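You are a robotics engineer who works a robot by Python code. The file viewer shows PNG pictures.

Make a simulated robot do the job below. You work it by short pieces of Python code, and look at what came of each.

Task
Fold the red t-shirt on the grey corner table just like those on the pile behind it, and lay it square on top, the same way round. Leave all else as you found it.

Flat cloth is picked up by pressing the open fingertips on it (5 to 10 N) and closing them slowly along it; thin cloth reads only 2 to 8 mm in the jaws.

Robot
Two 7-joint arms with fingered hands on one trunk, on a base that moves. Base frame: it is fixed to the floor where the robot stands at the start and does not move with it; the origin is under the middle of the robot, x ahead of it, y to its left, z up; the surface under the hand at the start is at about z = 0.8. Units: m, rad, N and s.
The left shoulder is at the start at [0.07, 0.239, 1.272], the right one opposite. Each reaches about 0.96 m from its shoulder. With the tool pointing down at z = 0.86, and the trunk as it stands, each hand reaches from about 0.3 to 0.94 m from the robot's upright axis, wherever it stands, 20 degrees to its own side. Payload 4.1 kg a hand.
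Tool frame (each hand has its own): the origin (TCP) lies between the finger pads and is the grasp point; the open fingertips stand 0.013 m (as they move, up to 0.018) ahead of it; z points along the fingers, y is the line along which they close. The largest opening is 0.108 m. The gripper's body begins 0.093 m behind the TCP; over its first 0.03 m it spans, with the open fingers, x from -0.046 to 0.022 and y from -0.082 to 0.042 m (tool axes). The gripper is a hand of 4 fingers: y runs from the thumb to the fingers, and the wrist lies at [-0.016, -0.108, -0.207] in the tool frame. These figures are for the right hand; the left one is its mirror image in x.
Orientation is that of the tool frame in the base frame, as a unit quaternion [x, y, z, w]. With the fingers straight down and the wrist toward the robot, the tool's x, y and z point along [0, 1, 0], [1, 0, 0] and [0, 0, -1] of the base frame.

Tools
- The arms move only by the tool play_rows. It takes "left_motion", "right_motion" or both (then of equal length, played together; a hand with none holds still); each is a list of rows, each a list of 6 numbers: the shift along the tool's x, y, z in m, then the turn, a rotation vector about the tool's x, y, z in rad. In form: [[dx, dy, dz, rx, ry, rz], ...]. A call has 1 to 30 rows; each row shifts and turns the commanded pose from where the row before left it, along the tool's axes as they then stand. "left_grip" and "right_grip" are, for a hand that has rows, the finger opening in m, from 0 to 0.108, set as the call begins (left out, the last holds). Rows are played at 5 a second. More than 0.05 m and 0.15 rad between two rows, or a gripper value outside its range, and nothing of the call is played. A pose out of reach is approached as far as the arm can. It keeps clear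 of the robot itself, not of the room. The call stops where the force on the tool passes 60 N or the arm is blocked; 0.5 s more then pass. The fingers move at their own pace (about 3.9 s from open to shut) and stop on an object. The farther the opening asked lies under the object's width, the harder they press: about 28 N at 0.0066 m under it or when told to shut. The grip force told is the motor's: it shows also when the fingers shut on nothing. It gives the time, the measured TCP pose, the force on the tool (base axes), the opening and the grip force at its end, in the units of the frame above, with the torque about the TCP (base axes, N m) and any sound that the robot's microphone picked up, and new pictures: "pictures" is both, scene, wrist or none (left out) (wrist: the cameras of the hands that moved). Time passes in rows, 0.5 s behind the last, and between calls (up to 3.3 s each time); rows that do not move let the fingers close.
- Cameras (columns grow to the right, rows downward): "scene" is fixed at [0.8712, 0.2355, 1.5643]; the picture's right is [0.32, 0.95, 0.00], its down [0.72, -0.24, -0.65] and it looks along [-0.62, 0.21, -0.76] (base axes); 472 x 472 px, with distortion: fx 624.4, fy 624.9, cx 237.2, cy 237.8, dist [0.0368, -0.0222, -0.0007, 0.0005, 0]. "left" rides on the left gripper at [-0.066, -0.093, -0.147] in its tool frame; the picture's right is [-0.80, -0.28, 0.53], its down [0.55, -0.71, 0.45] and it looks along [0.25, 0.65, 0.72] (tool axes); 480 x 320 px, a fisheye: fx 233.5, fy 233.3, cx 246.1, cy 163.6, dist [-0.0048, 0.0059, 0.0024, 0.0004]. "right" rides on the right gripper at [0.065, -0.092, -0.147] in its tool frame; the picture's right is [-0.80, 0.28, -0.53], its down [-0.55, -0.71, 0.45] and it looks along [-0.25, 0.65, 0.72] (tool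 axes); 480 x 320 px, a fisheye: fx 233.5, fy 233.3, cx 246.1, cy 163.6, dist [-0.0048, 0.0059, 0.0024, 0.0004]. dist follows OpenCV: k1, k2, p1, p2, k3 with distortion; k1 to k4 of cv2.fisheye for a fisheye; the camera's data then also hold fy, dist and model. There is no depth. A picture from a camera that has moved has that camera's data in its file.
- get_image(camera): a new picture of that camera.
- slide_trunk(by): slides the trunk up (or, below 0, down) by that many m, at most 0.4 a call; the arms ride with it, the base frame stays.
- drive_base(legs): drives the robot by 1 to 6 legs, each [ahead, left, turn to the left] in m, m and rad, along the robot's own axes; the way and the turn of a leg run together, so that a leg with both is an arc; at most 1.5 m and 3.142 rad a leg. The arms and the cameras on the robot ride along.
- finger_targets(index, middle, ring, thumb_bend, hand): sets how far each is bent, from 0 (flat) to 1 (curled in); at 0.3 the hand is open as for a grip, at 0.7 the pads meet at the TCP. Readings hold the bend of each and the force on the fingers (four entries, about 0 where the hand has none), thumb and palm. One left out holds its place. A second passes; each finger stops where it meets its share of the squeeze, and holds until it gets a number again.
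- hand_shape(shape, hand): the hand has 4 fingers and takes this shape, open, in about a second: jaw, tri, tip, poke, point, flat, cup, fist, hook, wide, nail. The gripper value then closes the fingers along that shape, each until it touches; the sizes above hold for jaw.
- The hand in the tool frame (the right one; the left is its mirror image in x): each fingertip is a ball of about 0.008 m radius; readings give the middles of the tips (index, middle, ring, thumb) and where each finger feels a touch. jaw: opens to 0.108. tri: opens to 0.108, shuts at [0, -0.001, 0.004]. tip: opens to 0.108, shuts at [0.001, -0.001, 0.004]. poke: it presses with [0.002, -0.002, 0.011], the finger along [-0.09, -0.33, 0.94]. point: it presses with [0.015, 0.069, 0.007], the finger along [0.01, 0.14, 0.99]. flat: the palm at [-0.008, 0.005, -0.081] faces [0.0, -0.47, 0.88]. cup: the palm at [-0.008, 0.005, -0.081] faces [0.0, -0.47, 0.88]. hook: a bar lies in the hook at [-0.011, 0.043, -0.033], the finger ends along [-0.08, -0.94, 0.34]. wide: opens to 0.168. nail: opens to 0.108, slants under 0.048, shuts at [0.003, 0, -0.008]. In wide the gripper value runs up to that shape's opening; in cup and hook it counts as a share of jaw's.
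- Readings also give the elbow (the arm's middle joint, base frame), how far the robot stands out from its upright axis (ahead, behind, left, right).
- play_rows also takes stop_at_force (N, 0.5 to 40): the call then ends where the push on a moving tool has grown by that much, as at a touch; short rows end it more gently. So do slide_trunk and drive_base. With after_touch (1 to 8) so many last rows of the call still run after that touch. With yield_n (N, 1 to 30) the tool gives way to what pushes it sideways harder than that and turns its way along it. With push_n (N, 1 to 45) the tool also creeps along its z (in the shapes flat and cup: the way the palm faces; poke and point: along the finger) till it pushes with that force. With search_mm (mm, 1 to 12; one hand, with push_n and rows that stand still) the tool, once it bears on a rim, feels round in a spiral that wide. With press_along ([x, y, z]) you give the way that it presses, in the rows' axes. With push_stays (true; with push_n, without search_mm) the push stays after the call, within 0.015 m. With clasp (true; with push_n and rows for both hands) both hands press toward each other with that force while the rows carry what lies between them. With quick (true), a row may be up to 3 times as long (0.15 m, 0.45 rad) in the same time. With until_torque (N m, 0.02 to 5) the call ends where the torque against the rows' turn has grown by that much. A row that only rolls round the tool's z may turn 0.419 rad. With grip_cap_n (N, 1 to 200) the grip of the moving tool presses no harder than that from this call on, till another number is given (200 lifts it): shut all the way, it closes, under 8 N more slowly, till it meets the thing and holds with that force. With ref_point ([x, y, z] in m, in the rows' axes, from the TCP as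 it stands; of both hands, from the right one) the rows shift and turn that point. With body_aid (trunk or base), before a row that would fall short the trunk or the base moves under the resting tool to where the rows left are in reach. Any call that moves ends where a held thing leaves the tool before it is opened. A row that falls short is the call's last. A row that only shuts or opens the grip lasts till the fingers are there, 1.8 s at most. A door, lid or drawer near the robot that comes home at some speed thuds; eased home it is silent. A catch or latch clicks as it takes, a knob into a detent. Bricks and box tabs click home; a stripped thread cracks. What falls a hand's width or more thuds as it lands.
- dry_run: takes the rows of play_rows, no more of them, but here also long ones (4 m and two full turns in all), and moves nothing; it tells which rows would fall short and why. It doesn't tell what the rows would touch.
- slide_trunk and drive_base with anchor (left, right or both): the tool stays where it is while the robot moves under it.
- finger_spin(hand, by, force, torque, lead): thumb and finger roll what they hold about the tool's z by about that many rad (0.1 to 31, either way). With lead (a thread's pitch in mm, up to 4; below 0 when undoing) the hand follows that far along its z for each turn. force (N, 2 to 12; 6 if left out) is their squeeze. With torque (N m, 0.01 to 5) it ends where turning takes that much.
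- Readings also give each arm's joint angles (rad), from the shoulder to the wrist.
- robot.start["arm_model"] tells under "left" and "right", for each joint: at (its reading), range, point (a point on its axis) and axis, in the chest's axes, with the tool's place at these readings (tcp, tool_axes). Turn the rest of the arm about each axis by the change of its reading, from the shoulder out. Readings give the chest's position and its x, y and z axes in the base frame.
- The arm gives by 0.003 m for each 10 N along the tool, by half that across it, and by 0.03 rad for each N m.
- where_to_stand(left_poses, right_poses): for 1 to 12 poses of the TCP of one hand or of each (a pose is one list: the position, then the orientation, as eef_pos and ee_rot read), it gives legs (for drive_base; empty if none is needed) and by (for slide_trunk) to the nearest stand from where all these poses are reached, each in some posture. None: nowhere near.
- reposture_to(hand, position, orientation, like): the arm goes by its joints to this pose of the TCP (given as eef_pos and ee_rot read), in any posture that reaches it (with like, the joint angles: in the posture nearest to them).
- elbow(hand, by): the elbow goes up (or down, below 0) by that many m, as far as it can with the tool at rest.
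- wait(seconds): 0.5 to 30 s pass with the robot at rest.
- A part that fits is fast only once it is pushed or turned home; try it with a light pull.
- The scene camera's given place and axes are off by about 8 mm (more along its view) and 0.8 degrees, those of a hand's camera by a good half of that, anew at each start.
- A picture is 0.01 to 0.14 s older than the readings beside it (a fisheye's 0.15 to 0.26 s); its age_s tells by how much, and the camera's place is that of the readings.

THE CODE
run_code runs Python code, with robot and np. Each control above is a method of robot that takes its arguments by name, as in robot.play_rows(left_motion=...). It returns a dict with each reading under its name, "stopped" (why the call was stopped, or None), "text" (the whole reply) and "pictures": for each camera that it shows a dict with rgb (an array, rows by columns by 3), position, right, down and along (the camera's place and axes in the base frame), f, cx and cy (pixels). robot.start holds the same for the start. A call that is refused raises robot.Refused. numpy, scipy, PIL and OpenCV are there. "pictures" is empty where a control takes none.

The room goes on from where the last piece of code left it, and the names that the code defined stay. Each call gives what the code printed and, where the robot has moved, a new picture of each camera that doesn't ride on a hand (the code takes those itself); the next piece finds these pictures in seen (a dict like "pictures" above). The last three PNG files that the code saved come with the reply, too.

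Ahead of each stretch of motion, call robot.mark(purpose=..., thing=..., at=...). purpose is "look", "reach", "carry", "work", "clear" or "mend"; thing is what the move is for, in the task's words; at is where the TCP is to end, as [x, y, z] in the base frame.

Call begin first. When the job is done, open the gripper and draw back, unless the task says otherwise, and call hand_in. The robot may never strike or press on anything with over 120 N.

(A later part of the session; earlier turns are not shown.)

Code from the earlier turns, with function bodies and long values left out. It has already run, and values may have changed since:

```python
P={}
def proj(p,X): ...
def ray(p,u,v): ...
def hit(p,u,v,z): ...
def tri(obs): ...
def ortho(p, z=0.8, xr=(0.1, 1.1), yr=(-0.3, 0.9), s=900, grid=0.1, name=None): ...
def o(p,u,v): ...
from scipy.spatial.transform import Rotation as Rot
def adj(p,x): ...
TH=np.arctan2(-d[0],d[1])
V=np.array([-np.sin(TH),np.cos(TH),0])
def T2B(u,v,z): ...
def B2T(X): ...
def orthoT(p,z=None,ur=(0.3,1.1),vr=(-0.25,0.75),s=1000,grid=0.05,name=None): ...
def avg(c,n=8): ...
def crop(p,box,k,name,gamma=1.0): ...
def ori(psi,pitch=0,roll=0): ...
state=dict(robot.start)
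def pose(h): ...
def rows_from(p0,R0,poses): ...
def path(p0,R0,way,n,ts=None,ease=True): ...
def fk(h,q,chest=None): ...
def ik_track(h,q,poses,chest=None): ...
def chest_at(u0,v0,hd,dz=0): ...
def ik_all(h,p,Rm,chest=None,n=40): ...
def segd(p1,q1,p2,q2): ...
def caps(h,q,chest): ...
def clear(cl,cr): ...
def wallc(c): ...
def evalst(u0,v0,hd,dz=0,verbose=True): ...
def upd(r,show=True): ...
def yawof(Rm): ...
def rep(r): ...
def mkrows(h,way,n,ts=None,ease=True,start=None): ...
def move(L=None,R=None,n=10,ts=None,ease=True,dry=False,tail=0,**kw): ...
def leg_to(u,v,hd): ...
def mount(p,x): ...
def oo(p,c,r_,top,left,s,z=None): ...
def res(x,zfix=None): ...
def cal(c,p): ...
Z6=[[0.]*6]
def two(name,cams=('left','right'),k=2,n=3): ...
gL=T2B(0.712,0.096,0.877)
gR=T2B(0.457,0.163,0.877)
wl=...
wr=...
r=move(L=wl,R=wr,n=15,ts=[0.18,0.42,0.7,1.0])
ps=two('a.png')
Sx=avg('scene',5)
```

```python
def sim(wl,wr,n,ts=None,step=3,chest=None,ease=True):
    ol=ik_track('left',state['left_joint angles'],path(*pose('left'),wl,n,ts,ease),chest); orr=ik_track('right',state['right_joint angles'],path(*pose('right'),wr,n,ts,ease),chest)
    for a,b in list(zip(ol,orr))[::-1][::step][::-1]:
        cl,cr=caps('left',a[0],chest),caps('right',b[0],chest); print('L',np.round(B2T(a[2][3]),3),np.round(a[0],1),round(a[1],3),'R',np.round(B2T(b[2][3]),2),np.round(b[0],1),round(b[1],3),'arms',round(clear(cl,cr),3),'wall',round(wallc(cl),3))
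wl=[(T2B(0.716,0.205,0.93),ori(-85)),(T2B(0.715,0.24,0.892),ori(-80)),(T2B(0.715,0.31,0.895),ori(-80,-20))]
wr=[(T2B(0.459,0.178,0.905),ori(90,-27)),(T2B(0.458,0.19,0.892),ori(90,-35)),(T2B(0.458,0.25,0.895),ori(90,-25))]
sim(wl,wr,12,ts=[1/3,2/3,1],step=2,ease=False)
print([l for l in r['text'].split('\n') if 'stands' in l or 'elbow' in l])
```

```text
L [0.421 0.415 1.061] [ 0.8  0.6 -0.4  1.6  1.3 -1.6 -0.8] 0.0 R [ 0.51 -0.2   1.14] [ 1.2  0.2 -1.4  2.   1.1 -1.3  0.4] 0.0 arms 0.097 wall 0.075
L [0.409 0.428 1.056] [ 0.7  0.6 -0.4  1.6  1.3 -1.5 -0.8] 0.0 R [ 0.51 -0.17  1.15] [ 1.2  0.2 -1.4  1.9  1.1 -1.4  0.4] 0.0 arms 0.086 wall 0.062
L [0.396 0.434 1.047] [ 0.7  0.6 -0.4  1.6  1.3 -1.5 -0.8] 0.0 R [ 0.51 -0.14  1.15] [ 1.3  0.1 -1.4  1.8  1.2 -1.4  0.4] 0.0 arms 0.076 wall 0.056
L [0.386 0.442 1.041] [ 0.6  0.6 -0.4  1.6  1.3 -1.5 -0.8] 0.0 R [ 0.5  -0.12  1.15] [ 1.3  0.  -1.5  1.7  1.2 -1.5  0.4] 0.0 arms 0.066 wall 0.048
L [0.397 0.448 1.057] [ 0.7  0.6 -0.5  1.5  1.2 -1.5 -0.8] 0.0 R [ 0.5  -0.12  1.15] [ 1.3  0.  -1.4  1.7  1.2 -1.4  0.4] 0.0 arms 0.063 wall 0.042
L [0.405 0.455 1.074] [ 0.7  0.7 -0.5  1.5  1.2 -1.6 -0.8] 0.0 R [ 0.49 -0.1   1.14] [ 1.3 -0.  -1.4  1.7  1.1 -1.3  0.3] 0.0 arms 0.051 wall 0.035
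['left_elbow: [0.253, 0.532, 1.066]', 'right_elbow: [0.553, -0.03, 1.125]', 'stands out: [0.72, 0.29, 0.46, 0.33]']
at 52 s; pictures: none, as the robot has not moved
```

```python
def simseq(st,seq,dz=0,q0=None,verbose=True):
    ch=chest_at(*st,dz); qs={h:np.array(state[h+'_joint angles']) for h in('left','right')} if q0 is None else dict(q0)
    prev={h:pose(h) for h in qs}
    x,y,a=state['robot x, y, heading']; s0=np.r_[B2T([x,y,0])[:2],np.degrees(a-TH)]
    dz0=state['chest position'][2]-1.272
    for t in np.linspace(0,1,8):
        c=chest_at(*(s0+t*(np.array(st)-s0)),dz0+t*(dz-dz0))
        for h in qs: qs[h]=ik_track(h,qs[h],[prev[h]],c)[-1][0]
    print('stance',st,dz)
    for k,(wl_,wr_) in enumerate(seq):
        oo_={}
        for h,w in(('left',wl_),('right',wr_)):
            w=prev[h] if w is None else (T2B(*w[0]),ori(*w[1:]))
            oo_[h]=ik_track(h,qs[h],path(*prev[h],[w],8),ch); qs[h]=oo_[h][-1][0]; prev[h]=w
        cc=min(clear(caps('left',a[0],ch),caps('right',b[0],ch)) for a,b in zip(oo_['left'][1::2],oo_['right'][1::2]))
        a,b=oo_['left'][-1],oo_['right'][-1]
        if verbose: print(k,'L',np.round(B2T(a[2][3]),2),'maxv %.3f'%max(x[2][3]@V for x in oo_['left']),np.round(a[0],1),round(a[1],3),'R',np.round(B2T(b[2][3]),2),np.round(b[0],1),round(b[1],3),'arms',round(cc,3))
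    return qs
seq=[(((0.715,0.24,0.892),-80),((0.458,0.19,0.892),90,-35)),
(((0.715,0.31,0.895),-80,-20),((0.458,0.25,0.895),90,-25)),
(((0.68,0.30,0.96),-65,-10),((0.458,0.21,0.96),70,-10)),
(((0.46,0.285,0.95),-25),((0.46,0.17,0.95),25)),
(((0.455,0.285,0.877),-25),((0.455,0.17,0.877),25)),
(((0.62,0.285,1.03),-25),((0.62,0.17,1.03),25)),
(((0.775,0.285,0.895),-25),((0.775,0.17,0.895),25))]
for st,dz in [((0.06,-0.035,10),0),((0.05,-0.08,12),0),((0.07,-0.10,15),0),((0.07,-0.08,5),0)]: simseq(st,seq,dz)
pl=cal('left',ps['left'])
print([np.round(B2T(hit(pl,a/2,b/2,0.797)),2) for a,b in [(590,45),(660,5)]])
```

```text
stance (0.06, -0.035, 10) 0
0 L [0.37 0.39 1.07] maxv 0.389 [ 0.8  0.5 -0.5  1.3  1.3 -1.5 -1. ] 0.0 R [ 0.52 -0.12  1.15] [ 1.3  0.1 -1.4  1.7  1.2 -1.5  0.4] 0.0 arms 0.038
1 L [0.39 0.4  1.1 ] maxv 0.399 [ 0.9  0.5 -0.6  1.3  1.2 -1.6 -0.9] 0.0 R [ 0.51 -0.1   1.14] [ 1.2  0.  -1.4  1.6  1.1 -1.3  0.4] 0.0 arms 0.02
2 L [0.34 0.44 1.08] maxv 0.439 [ 0.8  0.6 -0.4  1.6  1.2 -1.6 -0.6] 0.0 R [ 0.53 -0.19  1.13] [ 1.1  0.3 -1.3  2.   0.8 -1.4  0.9] 0.0 arms 0.042
3 L [0.1  0.46 0.98] maxv 0.473 [ 0.1  0.7 -0.2  2.5  0.7 -1.5  0.2] 0.001 R [ 0.49 -0.19  1.06] [ 1.   0.2 -1.4  2.1  0.3 -1.9  1.6] 0.0 arms 0.025
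4 L [0.06 0.43 0.96] maxv 0.457 [-0.1  0.6 -0.3  2.4  0.6 -1.4  0.1] 0.0 R [ 0.48 -0.21  1.03] [ 0.9  0.2 -1.5  2.   0.2 -1.7  1.6] 0.0 arms 0.025
5 L [0.28 0.45 1.03] maxv 0.452 [ 0.5  0.6 -0.3  2.1  0.9 -1.6  0.2] 0.0 R [ 0.55 -0.22  1.14] [ 1.2  0.3 -1.2  1.9  0.6 -1.6  1.3] 0.0 arms 0.025
6 L [0.35 0.38 1.04] maxv 0.445 [ 0.7  0.4 -0.4  1.4  0.8 -1.2 -0.1] 0.0 R [ 0.53 -0.2   1.12] [ 1.1  0.3 -1.2  1.3  0.6 -1.1  1.1] 0.0 arms 0.025
stance (0.05, -0.08, 12) 0
0 L [0.37 0.35 1.09] maxv 0.348 [ 0.9  0.5 -0.5  1.1  1.4 -1.5 -1.1] 0.0 R [ 0.51 -0.12  1.16] [ 1.3  0.  -1.4  1.5  1.2 -1.5  0.4] 0.0 arms 0.011
1 L [0.38 0.35 1.12] maxv 0.353 [ 1.   0.5 -0.6  1.1  1.2 -1.6 -1.1] 0.0 R [ 0.49 -0.1   1.15] [ 1.3 -0.  -1.4  1.4  1.1 -1.3  0.3] 0.0 arms -0.008
2 L [0.33 0.4  1.1 ] maxv 0.401 [ 0.8  0.6 -0.4  1.5  1.3 -1.6 -0.7] 0.0 R [ 0.53 -0.19  1.13] [ 1.2  0.2 -1.3  1.9  0.8 -1.4  0.9] 0.0 arms 0.018
3 L [0.08 0.43 0.99] maxv 0.443 [ 0.1  0.7 -0.2  2.4  0.8 -1.5  0.1] 0.0 R [ 0.49 -0.2   1.07] [ 1.   0.1 -1.4  2.   0.4 -1.8  1.6] 0.0 arms 0.025
4 L [0.05 0.4  0.97] maxv 0.429 [-0.   0.7 -0.2  2.3  0.7 -1.3  0. ] 0.0 R [ 0.47 -0.21  1.04] [ 0.9  0.1 -1.5  1.9  0.3 -1.7  1.6] 0.0 arms 0.025
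5 L [0.26 0.42 1.05] maxv 0.425 [ 0.6  0.7 -0.3  2.   0.9 -1.6  0.1] 0.0 R [ 0.54 -0.22  1.15] [ 1.2  0.3 -1.2  1.8  0.6 -1.6  1.4] 0.0 arms 0.025
6 L [0.34 0.35 1.06] maxv 0.418 [ 0.8  0.5 -0.4  1.2  0.8 -1.2 -0.2] 0.0 R [ 0.52 -0.19  1.13] [ 1.2  0.2 -1.3  1.1  0.6 -1.1  1.1] 0.0 arms 0.025
stance (0.07, -0.1, 15) 0
0 L [0.37 0.34 1.09] maxv 0.339 [ 0.9  0.5 -0.5  1.1  1.4 -1.5 -1.2] 0.0 R [ 0.53 -0.12  1.15] [ 1.3  0.  -1.4  1.5  1.2 -1.5  0.4] 0.0 arms 0.006
1 L [0.38 0.34 1.12] maxv 0.345 [ 1.   0.5 -0.7  1.1  1.2 -1.6 -1.1] 0.0 R [ 0.51 -0.1   1.15] [ 1.3 -0.  -1.4  1.5  1.1 -1.3  0.4] 0.0 arms -0.013
2 L [0.33 0.39 1.1 ] maxv 0.390 [ 0.8  0.6 -0.5  1.5  1.3 -1.6 -0.7] 0.0 R [ 0.55 -0.19  1.13] [ 1.2  0.2 -1.3  1.9  0.8 -1.4  0.9] 0.0 arms 0.013
3 L [0.08 0.42 0.99] maxv 0.428 [ 0.1  0.8 -0.2  2.4  0.9 -1.5  0.1] 0.0 R [ 0.51 -0.19  1.07] [ 1.   0.1 -1.4  2.   0.4 -1.9  1.7] 0.0 arms 0.025
4 L [0.04 0.39 0.97] maxv 0.413 [-0.   0.7 -0.2  2.3  0.8 -1.3 -0. ] 0.0 R [ 0.5  -0.2   1.04] [ 0.9  0.1 -1.5  1.9  0.3 -1.7  1.7] 0.0 arms 0.025
5 L [0.25 0.41 1.05] maxv 0.413 [ 0.6  0.7 -0.3  2.   1.  -1.6  0.1] 0.0 R [ 0.57 -0.22  1.15] [ 1.2  0.3 -1.2  1.8  0.6 -1.7  1.4] 0.0 arms 0.025
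6 L [0.34 0.34 1.06] maxv 0.406 [ 0.8  0.4 -0.4  1.3  0.9 -1.2 -0.2] 0.0 R [ 0.55 -0.2   1.12] [ 1.1  0.2 -1.3  1.2  0.6 -1.1  1.2] 0.0 arms 0.025
stance (0.07, -0.08, 5) 0
0 L [0.37 0.38 1.06] maxv 0.376 [ 0.7  0.6 -0.4  1.4  1.4 -1.5 -1. ] 0.0 R [ 0.49 -0.12  1.16] [ 1.3 -0.1 -1.4  1.4  1.2 -1.5  0.3] 0.0 arms 0.031
1 L [0.39 0.39 1.09] maxv 0.387 [ 0.8  0.7 -0.5  1.4  1.2 -1.6 -1. ] 0.0 R [ 0.48 -0.1   1.15] [ 1.3 -0.2 -1.4  1.4  1.2 -1.3  0.3] 0.0 arms 0.012
2 L [0.34 0.42 1.08] maxv 0.423 [ 0.6  0.8 -0.3  1.7  1.3 -1.6 -0.6] 0.0 R [ 0.52 -0.19  1.13] [ 1.2  0.1 -1.3  1.8  0.8 -1.4  0.8] 0.0 arms 0.033
3 L [0.08 0.43 1.  ] maxv 0.455 [-0.1  0.8  0.   2.5  0.9 -1.5  0.1] 0.007 R [ 0.48 -0.2   1.07] [ 1.   0.  -1.4  2.   0.4 -1.8  1.6] 0.0 arms 0.028
4 L [0.04 0.4  0.98] maxv 0.432 [-0.2  0.7 -0.1  2.4  0.7 -1.3  0. ] 0.0 R [ 0.47 -0.21  1.05] [ 1.   0.  -1.6  1.9  0.3 -1.7  1.6] 0.0 arms 0.025
5 L [0.26 0.44 1.04] maxv 0.439 [ 0.4  0.8 -0.1  2.2  1.  -1.6  0.2] 0.0 R [ 0.53 -0.22  1.15] [ 1.2  0.1 -1.2  1.7  0.6 -1.6  1.3] 0.0 arms 0.025
6 L [0.35 0.37 1.03] maxv 0.434 [ 0.6  0.6 -0.3  1.5  0.8 -1.2 -0.1] 0.0 R [ 0.51 -0.18  1.13] [ 1.2  0.  -1.3  1.   0.6 -1.   1.1] 0.0 arms 0.025
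[array([ 0.45, -0.39,  0.8 ]), array([ 0.32, -0.38,  0.8 ])]
at 52 s; pictures: none, as the robot has not moved
```

```python
seq=[(((0.715,0.24,0.892),-80),((0.458,0.19,0.892),90,-25)),
(((0.715,0.31,0.895),-85,-5),((0.458,0.245,0.895),90,-3)),
(((0.68,0.30,0.95),-70,0),((0.458,0.21,0.95),70,0)),
(((0.47,0.285,0.94),-25),((0.47,0.17,0.94),25)),
(((0.455,0.285,0.877),-25),((0.455,0.17,0.877),25)),
(((0.62,0.285,1.03),-25),((0.62,0.17,1.03),25)),
(((0.775,0.285,0.895),-25),((0.775,0.17,0.895),25)),
(((0.83,0.285,0.90),-25,15),((0.83,0.17,0.90),25,15))]
for st,dz in [((0.06,-0.09,10),0),((0.06,-0.10,12),0),((0.04,-0.08,10),0)]: simseq(st,seq,dz)
```

```text
stance (0.06, -0.09, 10) 0
0 L [0.37 0.35 1.08] maxv 0.353 [ 0.8  0.5 -0.4  1.2  1.4 -1.5 -1.1] 0.0 R [ 0.51 -0.16  1.14] [ 1.2  0.1 -1.4  1.6  1.1 -1.3  0.4] 0.0 arms 0.049
1 L [0.38 0.36 1.11] maxv 0.364 [ 0.9  0.6 -0.5  1.   1.4 -1.6 -1.3] 0.0 R [ 0.5  -0.19  1.1 ] [ 1.1  0.1 -1.4  1.7  0.8 -1.1  0.4] 0.0 arms 0.058
2 L [0.32 0.41 1.09] maxv 0.408 [ 0.7  0.7 -0.3  1.5  1.4 -1.5 -0.9] 0.0 R [ 0.5  -0.22  1.08] [ 1.   0.2 -1.3  1.9  0.6 -1.3  0.8] 0.0 arms 0.093
3 L [0.08 0.43 1.  ] maxv 0.443 [ 0.   0.8 -0.1  2.4  0.9 -1.4  0.1] 0.0 R [ 0.46 -0.2   1.03] [ 0.9  0.  -1.3  1.9  0.2 -1.8  1.4] 0.0 arms 0.025
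4 L [0.04 0.41 0.98] maxv 0.428 [-0.1  0.7 -0.2  2.3  0.7 -1.3  0. ] 0.0 R [ 0.44 -0.21  1.01] [ 0.8  0.  -1.4  1.8  0.1 -1.7  1.5] 0.0 arms 0.025
5 L [0.25 0.43 1.05] maxv 0.431 [ 0.5  0.8 -0.2  2.1  1.  -1.6  0.2] 0.0 R [ 0.52 -0.21  1.11] [ 1.1  0.1 -1.   1.7  0.5 -1.7  1.2] 0.0 arms 0.025
6 L [0.35 0.35 1.05] maxv 0.424 [ 0.7  0.5 -0.4  1.3  0.9 -1.2 -0.2] 0.0 R [ 0.51 -0.18  1.11] [ 1.1  0.1 -1.1  1.   0.5 -1.1  1. ] 0.0 arms 0.025
7 L [0.35 0.34 1.05] maxv 0.350 [ 0.7  0.5 -0.3  1.2  1.  -0.9 -0.4] 0.0 R [ 0.5  -0.19  1.1 ] [ 1.1  0.1 -1.2  0.9  0.2 -0.8  1.1] 0.0 arms 0.031
stance (0.06, -0.1, 12) 0
0 L [0.37 0.34 1.09] maxv 0.340 [ 0.9  0.5 -0.5  1.1  1.4 -1.5 -1.2] 0.0 R [ 0.52 -0.16  1.14] [ 1.2  0.1 -1.4  1.6  1.1 -1.4  0.4] 0.0 arms 0.043
1 L [0.38 0.35 1.12] maxv 0.349 [ 1.   0.6 -0.5  1.   1.4 -1.6 -1.4] 0.0 R [ 0.51 -0.19  1.1 ] [ 1.1  0.1 -1.4  1.7  0.8 -1.1  0.4] 0.0 arms 0.052
2 L [0.32 0.4  1.09] maxv 0.397 [ 0.8  0.7 -0.4  1.4  1.4 -1.6 -0.9] 0.0 R [ 0.51 -0.22  1.08] [ 1.   0.2 -1.3  1.9  0.6 -1.3  0.8] 0.0 arms 0.088
3 L [0.08 0.42 1.  ] maxv 0.434 [ 0.1  0.8 -0.2  2.4  0.9 -1.4  0.1] 0.0 R [ 0.46 -0.2   1.03] [ 0.9  0.  -1.3  1.9  0.2 -1.8  1.4] 0.0 arms 0.025
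4 L [0.04 0.4  0.98] maxv 0.420 [-0.   0.7 -0.2  2.3  0.8 -1.3 -0. ] 0.0 R [ 0.45 -0.21  1.01] [ 0.8  0.  -1.4  1.8  0.1 -1.7  1.5] 0.0 arms 0.025
5 L [0.25 0.42 1.05] maxv 0.422 [ 0.6  0.7 -0.2  2.   1.  -1.5  0.1] 0.0 R [ 0.52 -0.21  1.11] [ 1.1  0.2 -1.   1.7  0.5 -1.7  1.2] 0.0 arms 0.025
6 L [0.34 0.34 1.06] maxv 0.415 [ 0.8  0.5 -0.4  1.3  0.9 -1.2 -0.2] 0.0 R [ 0.51 -0.19  1.11] [ 1.1  0.1 -1.1  1.   0.5 -1.1  1. ] 0.0 arms 0.025
7 L [0.35 0.33 1.06] maxv 0.340 [ 0.8  0.4 -0.4  1.1  1.  -0.9 -0.4] 0.0 R [ 0.51 -0.2   1.09] [ 1.1  0.1 -1.2  1.   0.2 -0.9  1.2] 0.0 arms 0.031
stance (0.04, -0.08, 10) 0
0 L [0.37 0.35 1.09] maxv 0.346 [ 0.9  0.5 -0.5  1.1  1.4 -1.5 -1.1] 0.0 R [ 0.5  -0.16  1.14] [ 1.2  0.1 -1.4  1.6  1.1 -1.3  0.4] 0.0 arms 0.047
1 L [0.38 0.35 1.13] maxv 0.354 [ 1.   0.5 -0.5  0.9  1.4 -1.6 -1.4] 0.0 R [ 0.49 -0.19  1.1 ] [ 1.1  0.1 -1.4  1.7  0.9 -1.   0.4] 0.0 arms 0.056
2 L [0.32 0.41 1.09] maxv 0.405 [ 0.8  0.7 -0.4  1.4  1.4 -1.5 -0.9] 0.0 R [ 0.49 -0.23  1.08] [ 1.   0.2 -1.3  1.9  0.6 -1.3  0.8] 0.0 arms 0.094
3 L [0.08 0.44 1.  ] maxv 0.446 [ 0.1  0.8 -0.2  2.4  0.8 -1.4  0.1] 0.0 R [ 0.45 -0.2   1.03] [ 0.9  0.1 -1.3  1.9  0.2 -1.8  1.4] 0.0 arms 0.025
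4 L [0.05 0.41 0.98] maxv 0.435 [-0.   0.7 -0.2  2.3  0.7 -1.3  0. ] 0.0 R [ 0.43 -0.21  1.01] [ 0.8  0.1 -1.4  1.9  0.2 -1.7  1.5] 0.0 arms 0.025
5 L [0.25 0.43 1.05] maxv 0.433 [ 0.6  0.7 -0.3  2.   0.9 -1.5  0.2] 0.0 R [ 0.5  -0.21  1.12] [ 1.1  0.2 -1.   1.7  0.5 -1.7  1.2] 0.0 arms 0.025
6 L [0.34 0.35 1.06] maxv 0.424 [ 0.8  0.5 -0.4  1.2  0.9 -1.1 -0.2] 0.0 R [ 0.49 -0.17  1.12] [ 1.1  0.1 -1.1  1.   0.5 -1.1  0.9] 0.0 arms 0.025
7 L [0.35 0.33 1.06] maxv 0.347 [ 0.8  0.4 -0.4  1.1  1.  -0.9 -0.4] 0.0 R [ 0.49 -0.18  1.1 ] [ 1.1  0.1 -1.1  0.9  0.3 -0.8  1.1] 0.0 arms 0.031
at 52 s; pictures: none, as the robot has not moved
```

```python
def cam_at(c,p,Rm):
    p0=np.array(robot.start[c+'_eef_pos']);R0=Rot.from_quat(robot.start[c+'_ee_rot']).as_matrix(); q=dict(P[c]); M=Rm@R0.T
    q['position']=p+M@(P[c]['position']-p0)
    for k in('right','down','along'): q[k]=M@P[c][k]
    return cal(c,q)
cr=cam_at('right',T2B(0.4516,0,1.1904),ori(89.8)); cl_=cam_at('left',T2B(0.7757,0,1.1896),ori(-90.2))
for px in [(110,598),(175,630),(190,600)]: print('R',px,[np.round(B2T(hit(cr,px[0]/2,px[1]/2,z)),2) for z in (0,0.4,0.797)])
for px in [(615,15),(720,80),(830,150)]: print('L',px,np.round(B2T(hit(cl_,px[0]/2,px[1]/2,0.797)),2))
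Rx=avg('right',8); crop(Rx,(0,180,180,320),5,'a.png',0.7)
c=cal('right',Rx)
for px in [(135,625),(190,565)]: print('R now',px,[np.round(B2T(hit(c,px[0]/2,px[1]/2,z)),2) for z in (0,0.4,0.797)])
```

```text
R (110, 598) [array([ 0.18, -0.35,  0.  ]), array([ 0.24, -0.27,  0.4 ]), array([ 0.31, -0.2 ,  0.8 ])]
R (175, 630) [array([ 0.37, -0.33,  0.  ]), array([ 0.37, -0.26,  0.4 ]), array([ 0.38, -0.19,  0.8 ])]
R (190, 600) [array([ 0.37, -0.23,  0.  ]), array([ 0.37, -0.19,  0.4 ]), array([ 0.38, -0.15,  0.8 ])]
L (615, 15) [ 0.23 -1.08  0.8 ]
L (720, 80) [ 0.28 -0.58  0.8 ]
L (830, 150) [ 0.28 -0.3   0.8 ]
R now (135, 625) [array([ 0.29, -0.44,  0.  ]), array([ 0.33, -0.24,  0.4 ]), array([ 0.37, -0.04,  0.8 ])]
R now (190, 565) [array([ 0.34, -0.23,  0.  ]), array([ 0.37, -0.11,  0.4 ]), array([0.39, 0.02, 0.8 ])]
at 52 s; pictures: a.png
```

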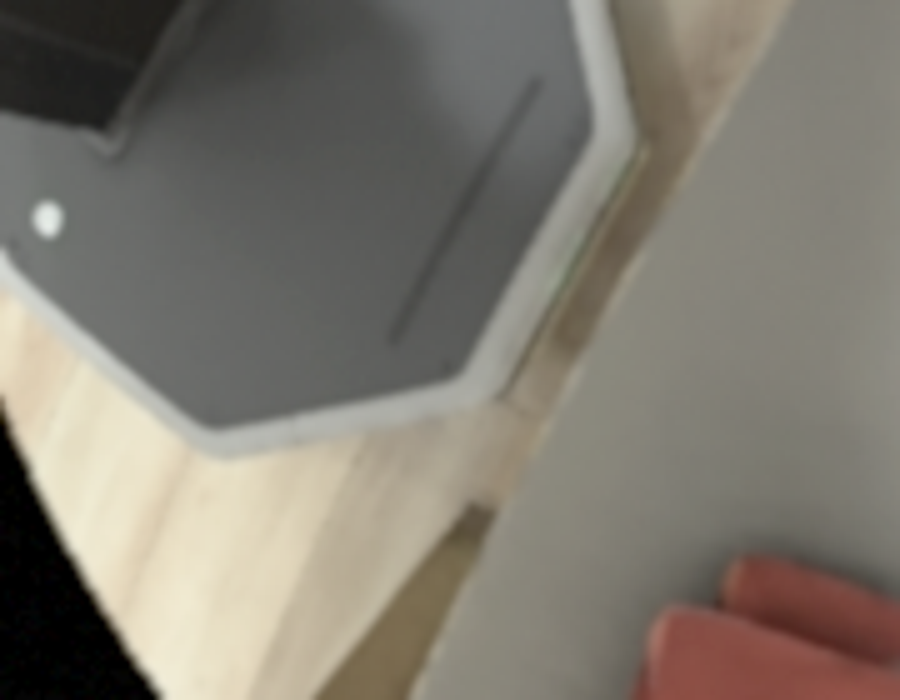

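```python
for st,dz in [((0.015,-0.085,10),0),((0.02,-0.07,10),0),((0.015,-0.085,7),0)]: simseq(st,seq,dz)
```

```text
stance (0.015, -0.085, 10) 0
0 L [0.37 0.32 1.12] maxv 0.320 [ 1.   0.5 -0.5  0.9  1.4 -1.5 -1.2] 0.0 R [ 0.48 -0.16  1.15] [ 1.3  0.1 -1.4  1.5  1.2 -1.3  0.3] 0.0 arms 0.034
1 L [0.4  0.31 1.17] maxv 0.321 [ 1.1  0.5 -0.5  0.6  1.4 -1.5 -1.5] 0.0 R [ 0.47 -0.19  1.11] [ 1.1  0.1 -1.3  1.6  0.9 -1.   0.3] 0.0 arms 0.045
2 L [0.32 0.39 1.11] maxv 0.388 [ 0.9  0.6 -0.4  1.2  1.4 -1.5 -1. ] 0.0 R [ 0.47 -0.23  1.09] [ 1.1  0.2 -1.3  1.9  0.6 -1.2  0.7] 0.0 arms 0.087
3 L [0.08 0.43 1.  ] maxv 0.440 [ 0.1  0.8 -0.2  2.3  0.8 -1.4  0.1] 0.0 R [ 0.43 -0.21  1.04] [ 0.9  0.1 -1.3  1.9  0.3 -1.8  1.4] 0.0 arms 0.025
4 L [0.04 0.41 0.98] maxv 0.433 [ 0.   0.7 -0.3  2.2  0.7 -1.3  0. ] 0.0 R [ 0.41 -0.22  1.02] [ 0.8  0.1 -1.4  1.8  0.2 -1.6  1.4] 0.0 arms 0.025
5 L [0.24 0.42 1.06] maxv 0.427 [ 0.6  0.7 -0.3  1.9  1.  -1.5  0.1] 0.0 R [ 0.48 -0.21  1.13] [ 1.1  0.2 -1.   1.6  0.5 -1.6  1.2] 0.0 arms 0.025
6 L [0.34 0.33 1.08] maxv 0.416 [ 0.9  0.5 -0.5  1.1  0.9 -1.1 -0.3] 0.0 R [ 0.46 -0.15  1.13] [ 1.2  0.  -1.1  0.8  0.6 -1.   0.9] 0.0 arms 0.025
7 L [0.35 0.31 1.09] maxv 0.329 [ 0.9  0.4 -0.4  0.9  1.  -0.8 -0.5] 0.0 R [ 0.46 -0.15  1.12] [ 1.2  0.  -1.2  0.7  0.3 -0.7  1. ] 0.0 arms 0.031
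stance (0.02, -0.07, 10) 0
0 L [0.37 0.34 1.11] maxv 0.337 [ 1.   0.5 -0.5  1.   1.4 -1.5 -1.2] 0.0 R [ 0.49 -0.16  1.15] [ 1.2  0.1 -1.4  1.6  1.1 -1.3  0.3] 0.0 arms 0.043
1 L [0.39 0.34 1.15] maxv 0.340 [ 1.1  0.5 -0.5  0.7  1.4 -1.6 -1.4] 0.0 R [ 0.48 -0.19  1.1 ] [ 1.1  0.2 -1.3  1.7  0.9 -1.   0.3] 0.0 arms 0.053
2 L [0.32 0.4  1.1 ] maxv 0.402 [ 0.8  0.6 -0.4  1.3  1.4 -1.5 -0.9] 0.0 R [ 0.47 -0.23  1.09] [ 1.   0.2 -1.3  1.9  0.6 -1.3  0.8] 0.0 arms 0.093
3 L [0.09 0.44 1.  ] maxv 0.450 [ 0.1  0.7 -0.2  2.3  0.8 -1.4  0.2] 0.0 R [ 0.43 -0.21  1.04] [ 0.9  0.1 -1.3  1.9  0.3 -1.8  1.4] 0.0 arms 0.025
4 L [0.05 0.42 0.98] maxv 0.441 [ 0.   0.7 -0.3  2.3  0.7 -1.3  0.1] 0.0 R [ 0.41 -0.22  1.01] [ 0.8  0.1 -1.4  1.9  0.2 -1.7  1.4] 0.0 arms 0.025
5 L [0.25 0.43 1.06] maxv 0.436 [ 0.6  0.7 -0.3  2.   0.9 -1.5  0.1] 0.0 R [ 0.49 -0.21  1.12] [ 1.1  0.2 -1.   1.7  0.5 -1.6  1.2] 0.0 arms 0.025
6 L [0.34 0.34 1.07] maxv 0.425 [ 0.8  0.5 -0.5  1.1  0.9 -1.1 -0.2] 0.0 R [ 0.47 -0.16  1.12] [ 1.2  0.1 -1.1  0.9  0.6 -1.   0.9] 0.0 arms 0.025
7 L [0.35 0.33 1.08] maxv 0.342 [ 0.9  0.4 -0.4  1.   1.  -0.8 -0.4] 0.0 R [ 0.47 -0.16  1.11] [ 1.1  0.1 -1.1  0.8  0.3 -0.7  1.1] 0.0 arms 0.031
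stance (0.015, -0.085, 7) 0
0 L [0.37 0.33 1.11] maxv 0.331 [ 0.9  0.5 -0.4  1.   1.4 -1.5 -1.2] 0.0 R [ 0.46 -0.16  1.15] [ 1.3  0.  -1.4  1.5  1.2 -1.3  0.3] 0.0 arms 0.04
1 L [0.39 0.33 1.14] maxv 0.334 [ 1.   0.6 -0.5  0.8  1.4 -1.6 -1.4] 0.0 R [ 0.46 -0.19  1.11] [ 1.1  0.1 -1.3  1.6  1.  -1.   0.3] 0.0 arms 0.05
2 L [0.32 0.39 1.1 ] maxv 0.395 [ 0.8  0.7 -0.3  1.3  1.4 -1.5 -0.9] 0.0 R [ 0.46 -0.23  1.09] [ 1.1  0.1 -1.3  1.8  0.7 -1.2  0.7] 0.0 arms 0.089
3 L [0.08 0.44 1.01] maxv 0.445 [ 0.1  0.8 -0.1  2.3  0.8 -1.4  0.1] 0.0 R [ 0.42 -0.21  1.04] [ 0.9  0.  -1.3  1.8  0.3 -1.7  1.4] 0.0 arms 0.025
4 L [0.04 0.42 0.99] maxv 0.437 [-0.   0.7 -0.2  2.3  0.7 -1.3  0.1] 0.0 R [ 0.4  -0.22  1.02] [ 0.9  0.  -1.4  1.8  0.2 -1.6  1.4] 0.0 arms 0.025
5 L [0.24 0.43 1.06] maxv 0.432 [ 0.6  0.8 -0.2  2.   1.  -1.5  0.1] 0.0 R [ 0.47 -0.21  1.13] [ 1.2  0.1 -1.   1.6  0.5 -1.6  1.1] 0.0 arms 0.025
6 L [0.34 0.34 1.07] maxv 0.421 [ 0.8  0.5 -0.4  1.2  0.9 -1.1 -0.2] 0.0 R [ 0.44 -0.13  1.14] [ 1.2 -0.1 -1.1  0.6  0.7 -0.9  0.8] 0.0 arms 0.025
7 L [0.35 0.32 1.07] maxv 0.337 [ 0.8  0.5 -0.3  1.   1.  -0.9 -0.4] 0.0 R [ 0.44 -0.12  1.13] [ 1.2 -0.1 -1.2  0.5  0.4 -0.6  1. ] 0.0 arms 0.031
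at 52 s; pictures: none, as the robot has not moved
```

```python
lg=leg_to(0.02,-0.085,10); print(lg)
r=upd(robot.drive_base(legs=[lg],anchor='both'))
print(np.round(B2T([*state['robot x, y, heading'][:2],0]),3),np.degrees(state['robot x, y, heading'][2]-TH),state['stands out'])
Sx=avg('scene',5)
orthoT(cal('scene',Sx),z=0.867,ur=(0.35,0.87),vr=(-0.05,0.55),s=1600,name='b.png');
wl=[(T2B(0.716,0.205,0.935),ori(-85)),(T2B(0.715,0.24,0.895),ori(-80))]
wr=[(T2B(0.459,0.178,0.907),ori(90,-22)),(T2B(0.458,0.19,0.894),ori(90,-27))]
move(L=wl,R=wr,n=9,ts=[0.55,1],dry=True); sim(wl,wr,9,ts=[0.55,1])
```

```text
[-0.05146048400911215, -0.10523533749620005, 0.1621018664634848]
t 55.9 stopped: None
left T [0.7199 0.1446 0.9573] yaw -90.2 z [ 0. -0. -1.] w 0.0 gf 27.8 F [0.6, -0.7, -0.2] ff [0.1, 0.1, 0.0, 0.1, 0.1, 0.1] elb [0.39 0.3  1.13] q [ 1.03  0.42 -0.49  1.12  1.42 -1.6  -1.11]
right T [0.4619 0.158  0.9099] yaw 90.0 z [-0.01 -0.26 -0.97] w 0.0 gf 28.3 F [0.5, 0.2, 0.6] ff [0.0, 0.0, 0.0, 0.1, 0.0, 0.0] elb [ 0.5  -0.24  1.14] q [ 1.17  0.24 -1.34  1.8   1.04 -1.24  0.36]
arms clear 0.059 wall 0.195 chest [0.0557, -0.069, 1.2714]
[ 0.021 -0.089  0.   ] 9.421205686437574 [0.82, 0.29, 0.4, 0.31]
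every row is in reach
left fingertips at the last pose, as now bent (base frame): [[0.567, 0.481, 0.891], [0.581, 0.49, 0.89], [0.597, 0.503, 0.895], [0.567, 0.497, 0.891]]
right fingertips at the last pose, as now bent (base frame): [[0.345, 0.343, 0.889], [0.365, 0.35, 0.89], [0.379, 0.357, 0.894], [0.357, 0.337, 0.894]]
L [0.387 0.311 1.124] [ 1.   0.5 -0.5  1.1  1.4 -1.6 -1.1] 0.0 R [ 0.49 -0.21  1.14] [ 1.2  0.2 -1.3  1.7  1.1 -1.3  0.3] 0.0 arms 0.053 wall 0.179
L [0.375 0.325 1.116] [ 1.   0.5 -0.5  1.   1.4 -1.6 -1.2] 0.0 R [ 0.49 -0.18  1.15] [ 1.3  0.1 -1.4  1.6  1.1 -1.3  0.3] 0.0 arms 0.042 wall 0.165
L [0.369 0.328 1.108] [ 0.9  0.5 -0.5  1.   1.4 -1.5 -1.2] 0.0 R [ 0.48 -0.16  1.15] [ 1.3  0.  -1.4  1.5  1.2 -1.3  0.3] 0.0 arms 0.031 wall 0.151
at 56 s; pictures: scene, b.png
```

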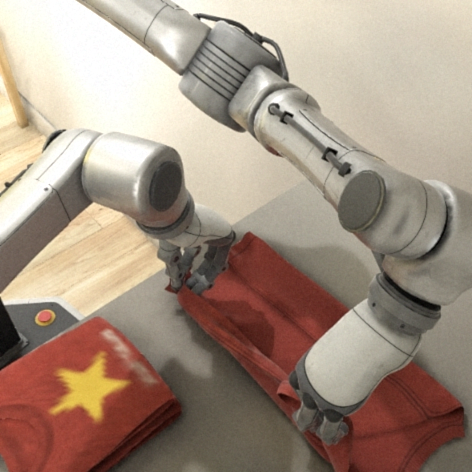

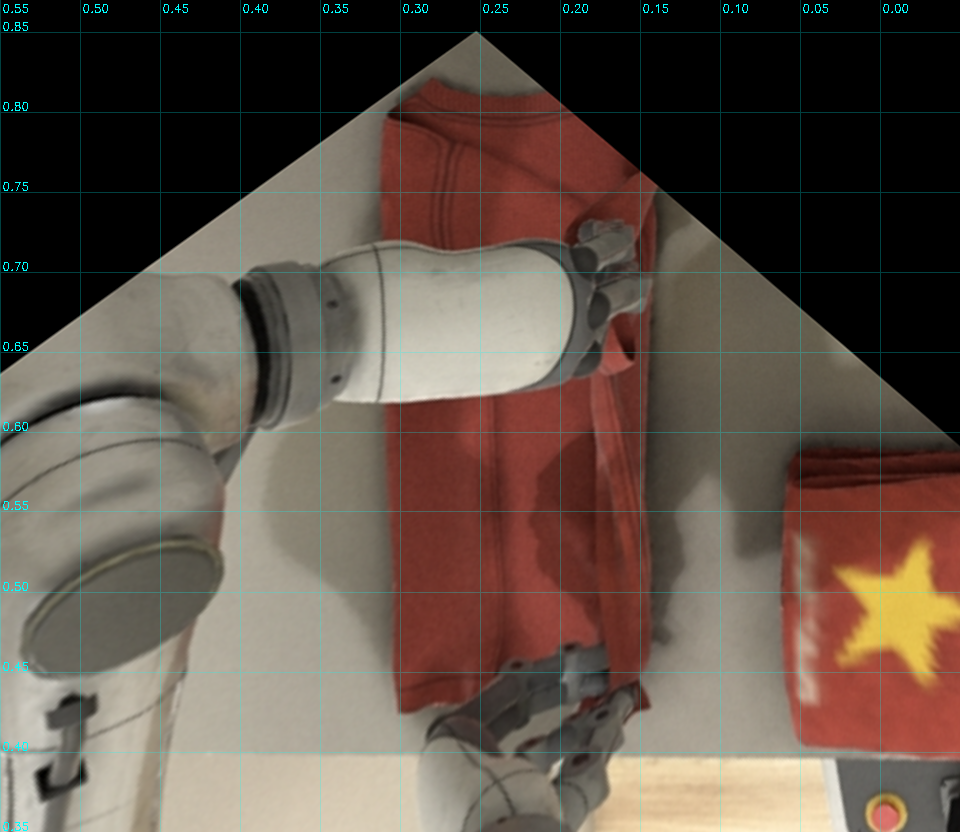

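```python
wl=[(T2B(0.718,0.205,0.935),ori(-83,10)),(T2B(0.717,0.243,0.896),ori(-76,18))]
wr=[(T2B(0.460,0.178,0.907),ori(90,-22)),(T2B(0.459,0.192,0.894),ori(90,-27))]
r=move(L=wl,R=wr,n=9,ts=[0.55,1],dry=True); sim(wl,wr,9,ts=[0.55,1])
if 'every row' in r['text']:
    robot.mark(purpose='work',thing='red t-shirt',at=[float(x) for x in wl[-1][0]])
    r=move(L=wl,R=wr,n=9,ts=[0.55,1])
    ps=two('a.png'); Sx=avg('scene',5)
    orthoT(cal('scene',Sx),z=0.869,ur=(0.38,0.86),vr=(0.05,0.42),s=2000,name='b.png')
    crop(ps['right'],(160,100,340,320),4.5,'c.png',0.8)
```

```text
every row is in reach
left fingertips at the last pose, as now bent (base frame): [[0.569, 0.484, 0.893], [0.583, 0.493, 0.892], [0.597, 0.508, 0.896], [0.569, 0.499, 0.889]]
right fingertips at the last pose, as now bent (base frame): [[0.345, 0.345, 0.889], [0.365, 0.352, 0.89], [0.38, 0.359, 0.894], [0.357, 0.34, 0.894]]
L [0.383 0.313 1.119] [ 1.   0.5 -0.4  1.1  1.5 -1.6 -1.2] 0.0 R [ 0.49 -0.21  1.14] [ 1.2  0.2 -1.3  1.7  1.1 -1.3  0.3] 0.0 arms 0.06 wall 0.177
L [0.367 0.331 1.107] [ 0.9  0.5 -0.3  1.   1.5 -1.5 -1.3] 0.0 R [ 0.49 -0.18  1.15] [ 1.3  0.1 -1.4  1.6  1.1 -1.3  0.3] 0.0 arms 0.06 wall 0.129
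L [0.359 0.336 1.098] [ 0.9  0.5 -0.3  0.9  1.6 -1.5 -1.4] 0.0 R [ 0.48 -0.15  1.15] [ 1.3  0.  -1.4  1.5  1.2 -1.3  0.3] 0.0 arms 0.055 wall 0.091
t 58.3 stopped: None
left T [0.717  0.2433 0.8955] yaw -76.0 z [ 0.07 -0.29 -0.95] w 0.0 gf 27.6 F [0.0, -2.3, 0.6] ff [0.0, 0.0, 0.0, 0.1, 0.1, 0.0] elb [0.35 0.34 1.09] q [ 0.88  0.5  -0.27  0.92  1.57 -1.48 -1.33]
right T [0.4589 0.1919 0.8943] yaw 89.9 z [-0.   -0.45 -0.89] w 0.0 gf 28.1 F [-0.3, -0.7, -0.6] ff [0.0, 0.0, 0.1, 0.1, 0.0, 0.1] elb [ 0.48 -0.16  1.16] q [ 1.28  0.04 -1.38  1.52  1.17 -1.35  0.31]
arms clear 0.059 wall 0.094 chest [0.0549, -0.0683, 1.2714]
at 61 s; pictures: scene, a.png, b.png, c.png
```

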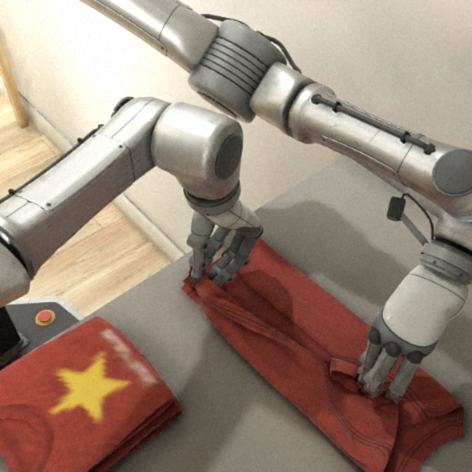

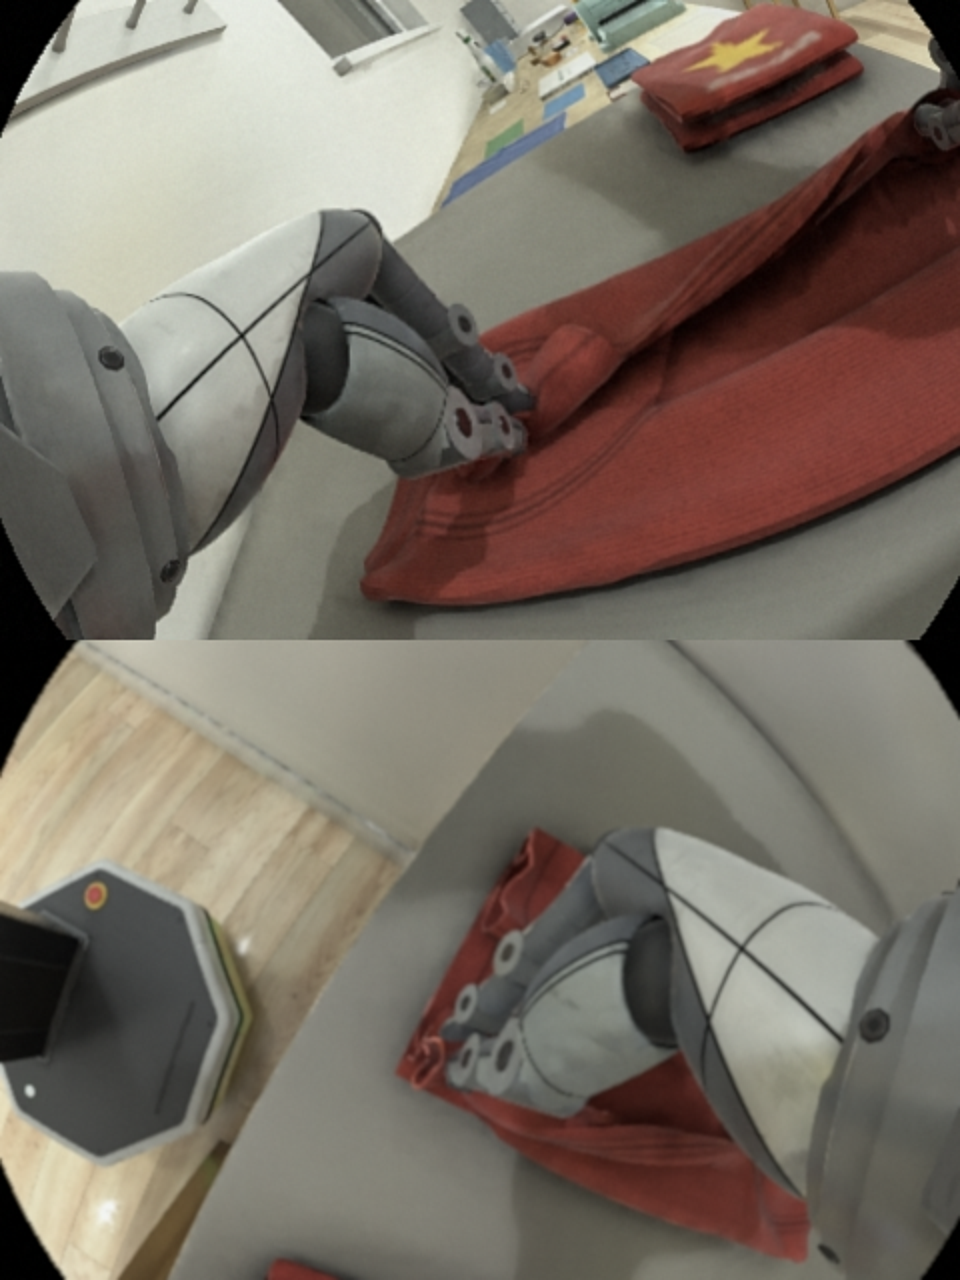

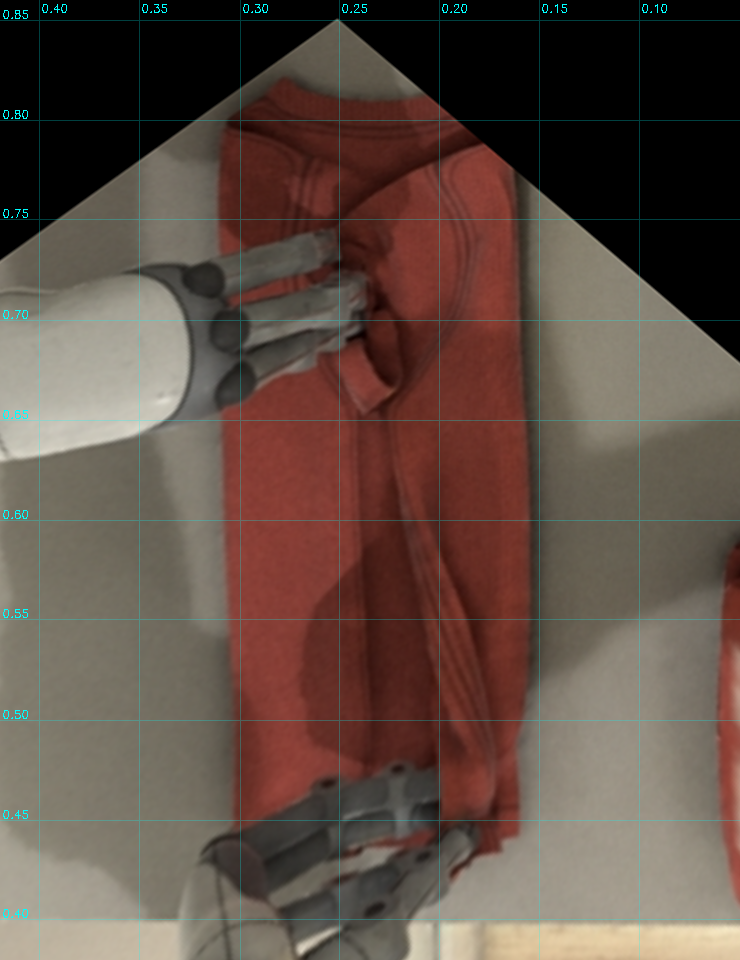

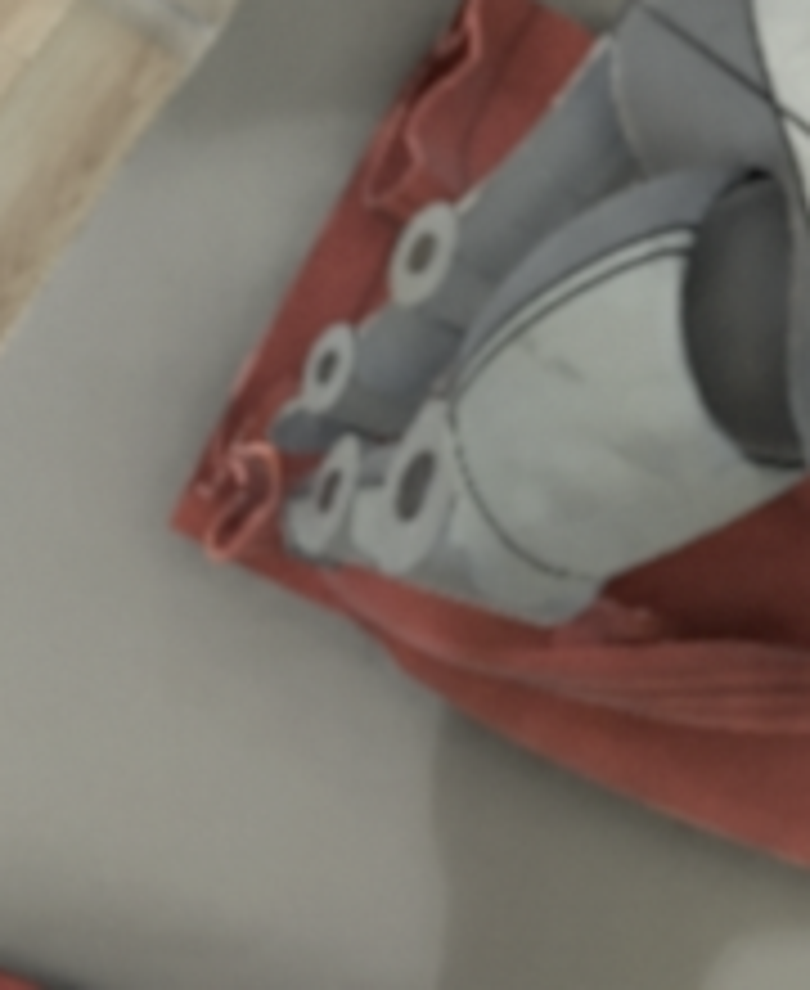

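```python
wl=[(T2B(0.717,0.221,0.891),ori(-76,18))]; wr=[(T2B(0.459,0.188,0.889),ori(90,-27))]
r=move(L=wl,R=wr,n=4)
robot.mark(purpose='clear',thing='red t-shirt',at=[float(x) for x in T2B(0.717,0.235,0.897)])
wl=[(T2B(0.717,0.235,0.897),ori(-76,15))]; wr=[(T2B(0.459,0.202,0.894),ori(90,-22))]
r=move(L=wl,R=wr,n=6,ease=False,left_grip=0.034,right_grip=0.034)
ps=two('a.png'); Sx=avg('scene',5)
orthoT(cal('scene',Sx),z=0.869,ur=(0.38,0.86),vr=(0.05,0.42),s=2000,name='b.png')
crop(ps['right'],(160,100,340,320),4.5,'c.png',0.8)
```

```text
t 62.1 stopped: None
left T [0.7167 0.221  0.8916] yaw -75.9 z [ 0.08 -0.31 -0.95] w 0.0 gf 28.2 F [0.7, -1.0, 2.3] ff [0.0, 0.0, 0.0, 0.0, 0.0, 0.0] elb [0.35 0.33 1.08] q [ 0.86  0.48 -0.27  0.96  1.56 -1.45 -1.29]
right T [0.4592 0.1884 0.8889] yaw 89.9 z [-0.   -0.45 -0.89] w 0.0 gf 27.7 F [-0.4, -0.5, -0.2] ff [0.0, 0.1, 0.0, 0.0, 0.0, 0.0] elb [ 0.48 -0.16  1.15] q [ 1.27  0.05 -1.38  1.52  1.16 -1.35  0.31]
arms clear 0.049 wall 0.115 chest [0.055, -0.0684, 1.2714]
t 63.7 stopped: None
left T [0.7168 0.2347 0.8973] yaw -76.0 z [ 0.06 -0.25 -0.97] w 0.0352 gf 0.1 F [-1.1, -0.5, -1.0] ff [0.1, 0.0, 0.1, 0.0, 0.0, 0.0] elb [0.35 0.34 1.09] q [ 0.87  0.5  -0.3   0.98  1.53 -1.47 -1.26]
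right T [0.459  0.2018 0.8941] yaw 90.0 z [ 0.   -0.38 -0.92] w 0.0337 gf 0.2 F [1.2, -0.7, -1.0] ff [0.1, 0.0, 0.0, 0.0, 0.0, 0.1] elb [ 0.48 -0.17  1.15] q [ 1.25  0.06 -1.36  1.55  1.12 -1.29  0.31]
arms clear 0.055 wall 0.111 chest [0.0549, -0.0683, 1.2714]
at 64 s; pictures: scene, a.png, b.png, c.png
```

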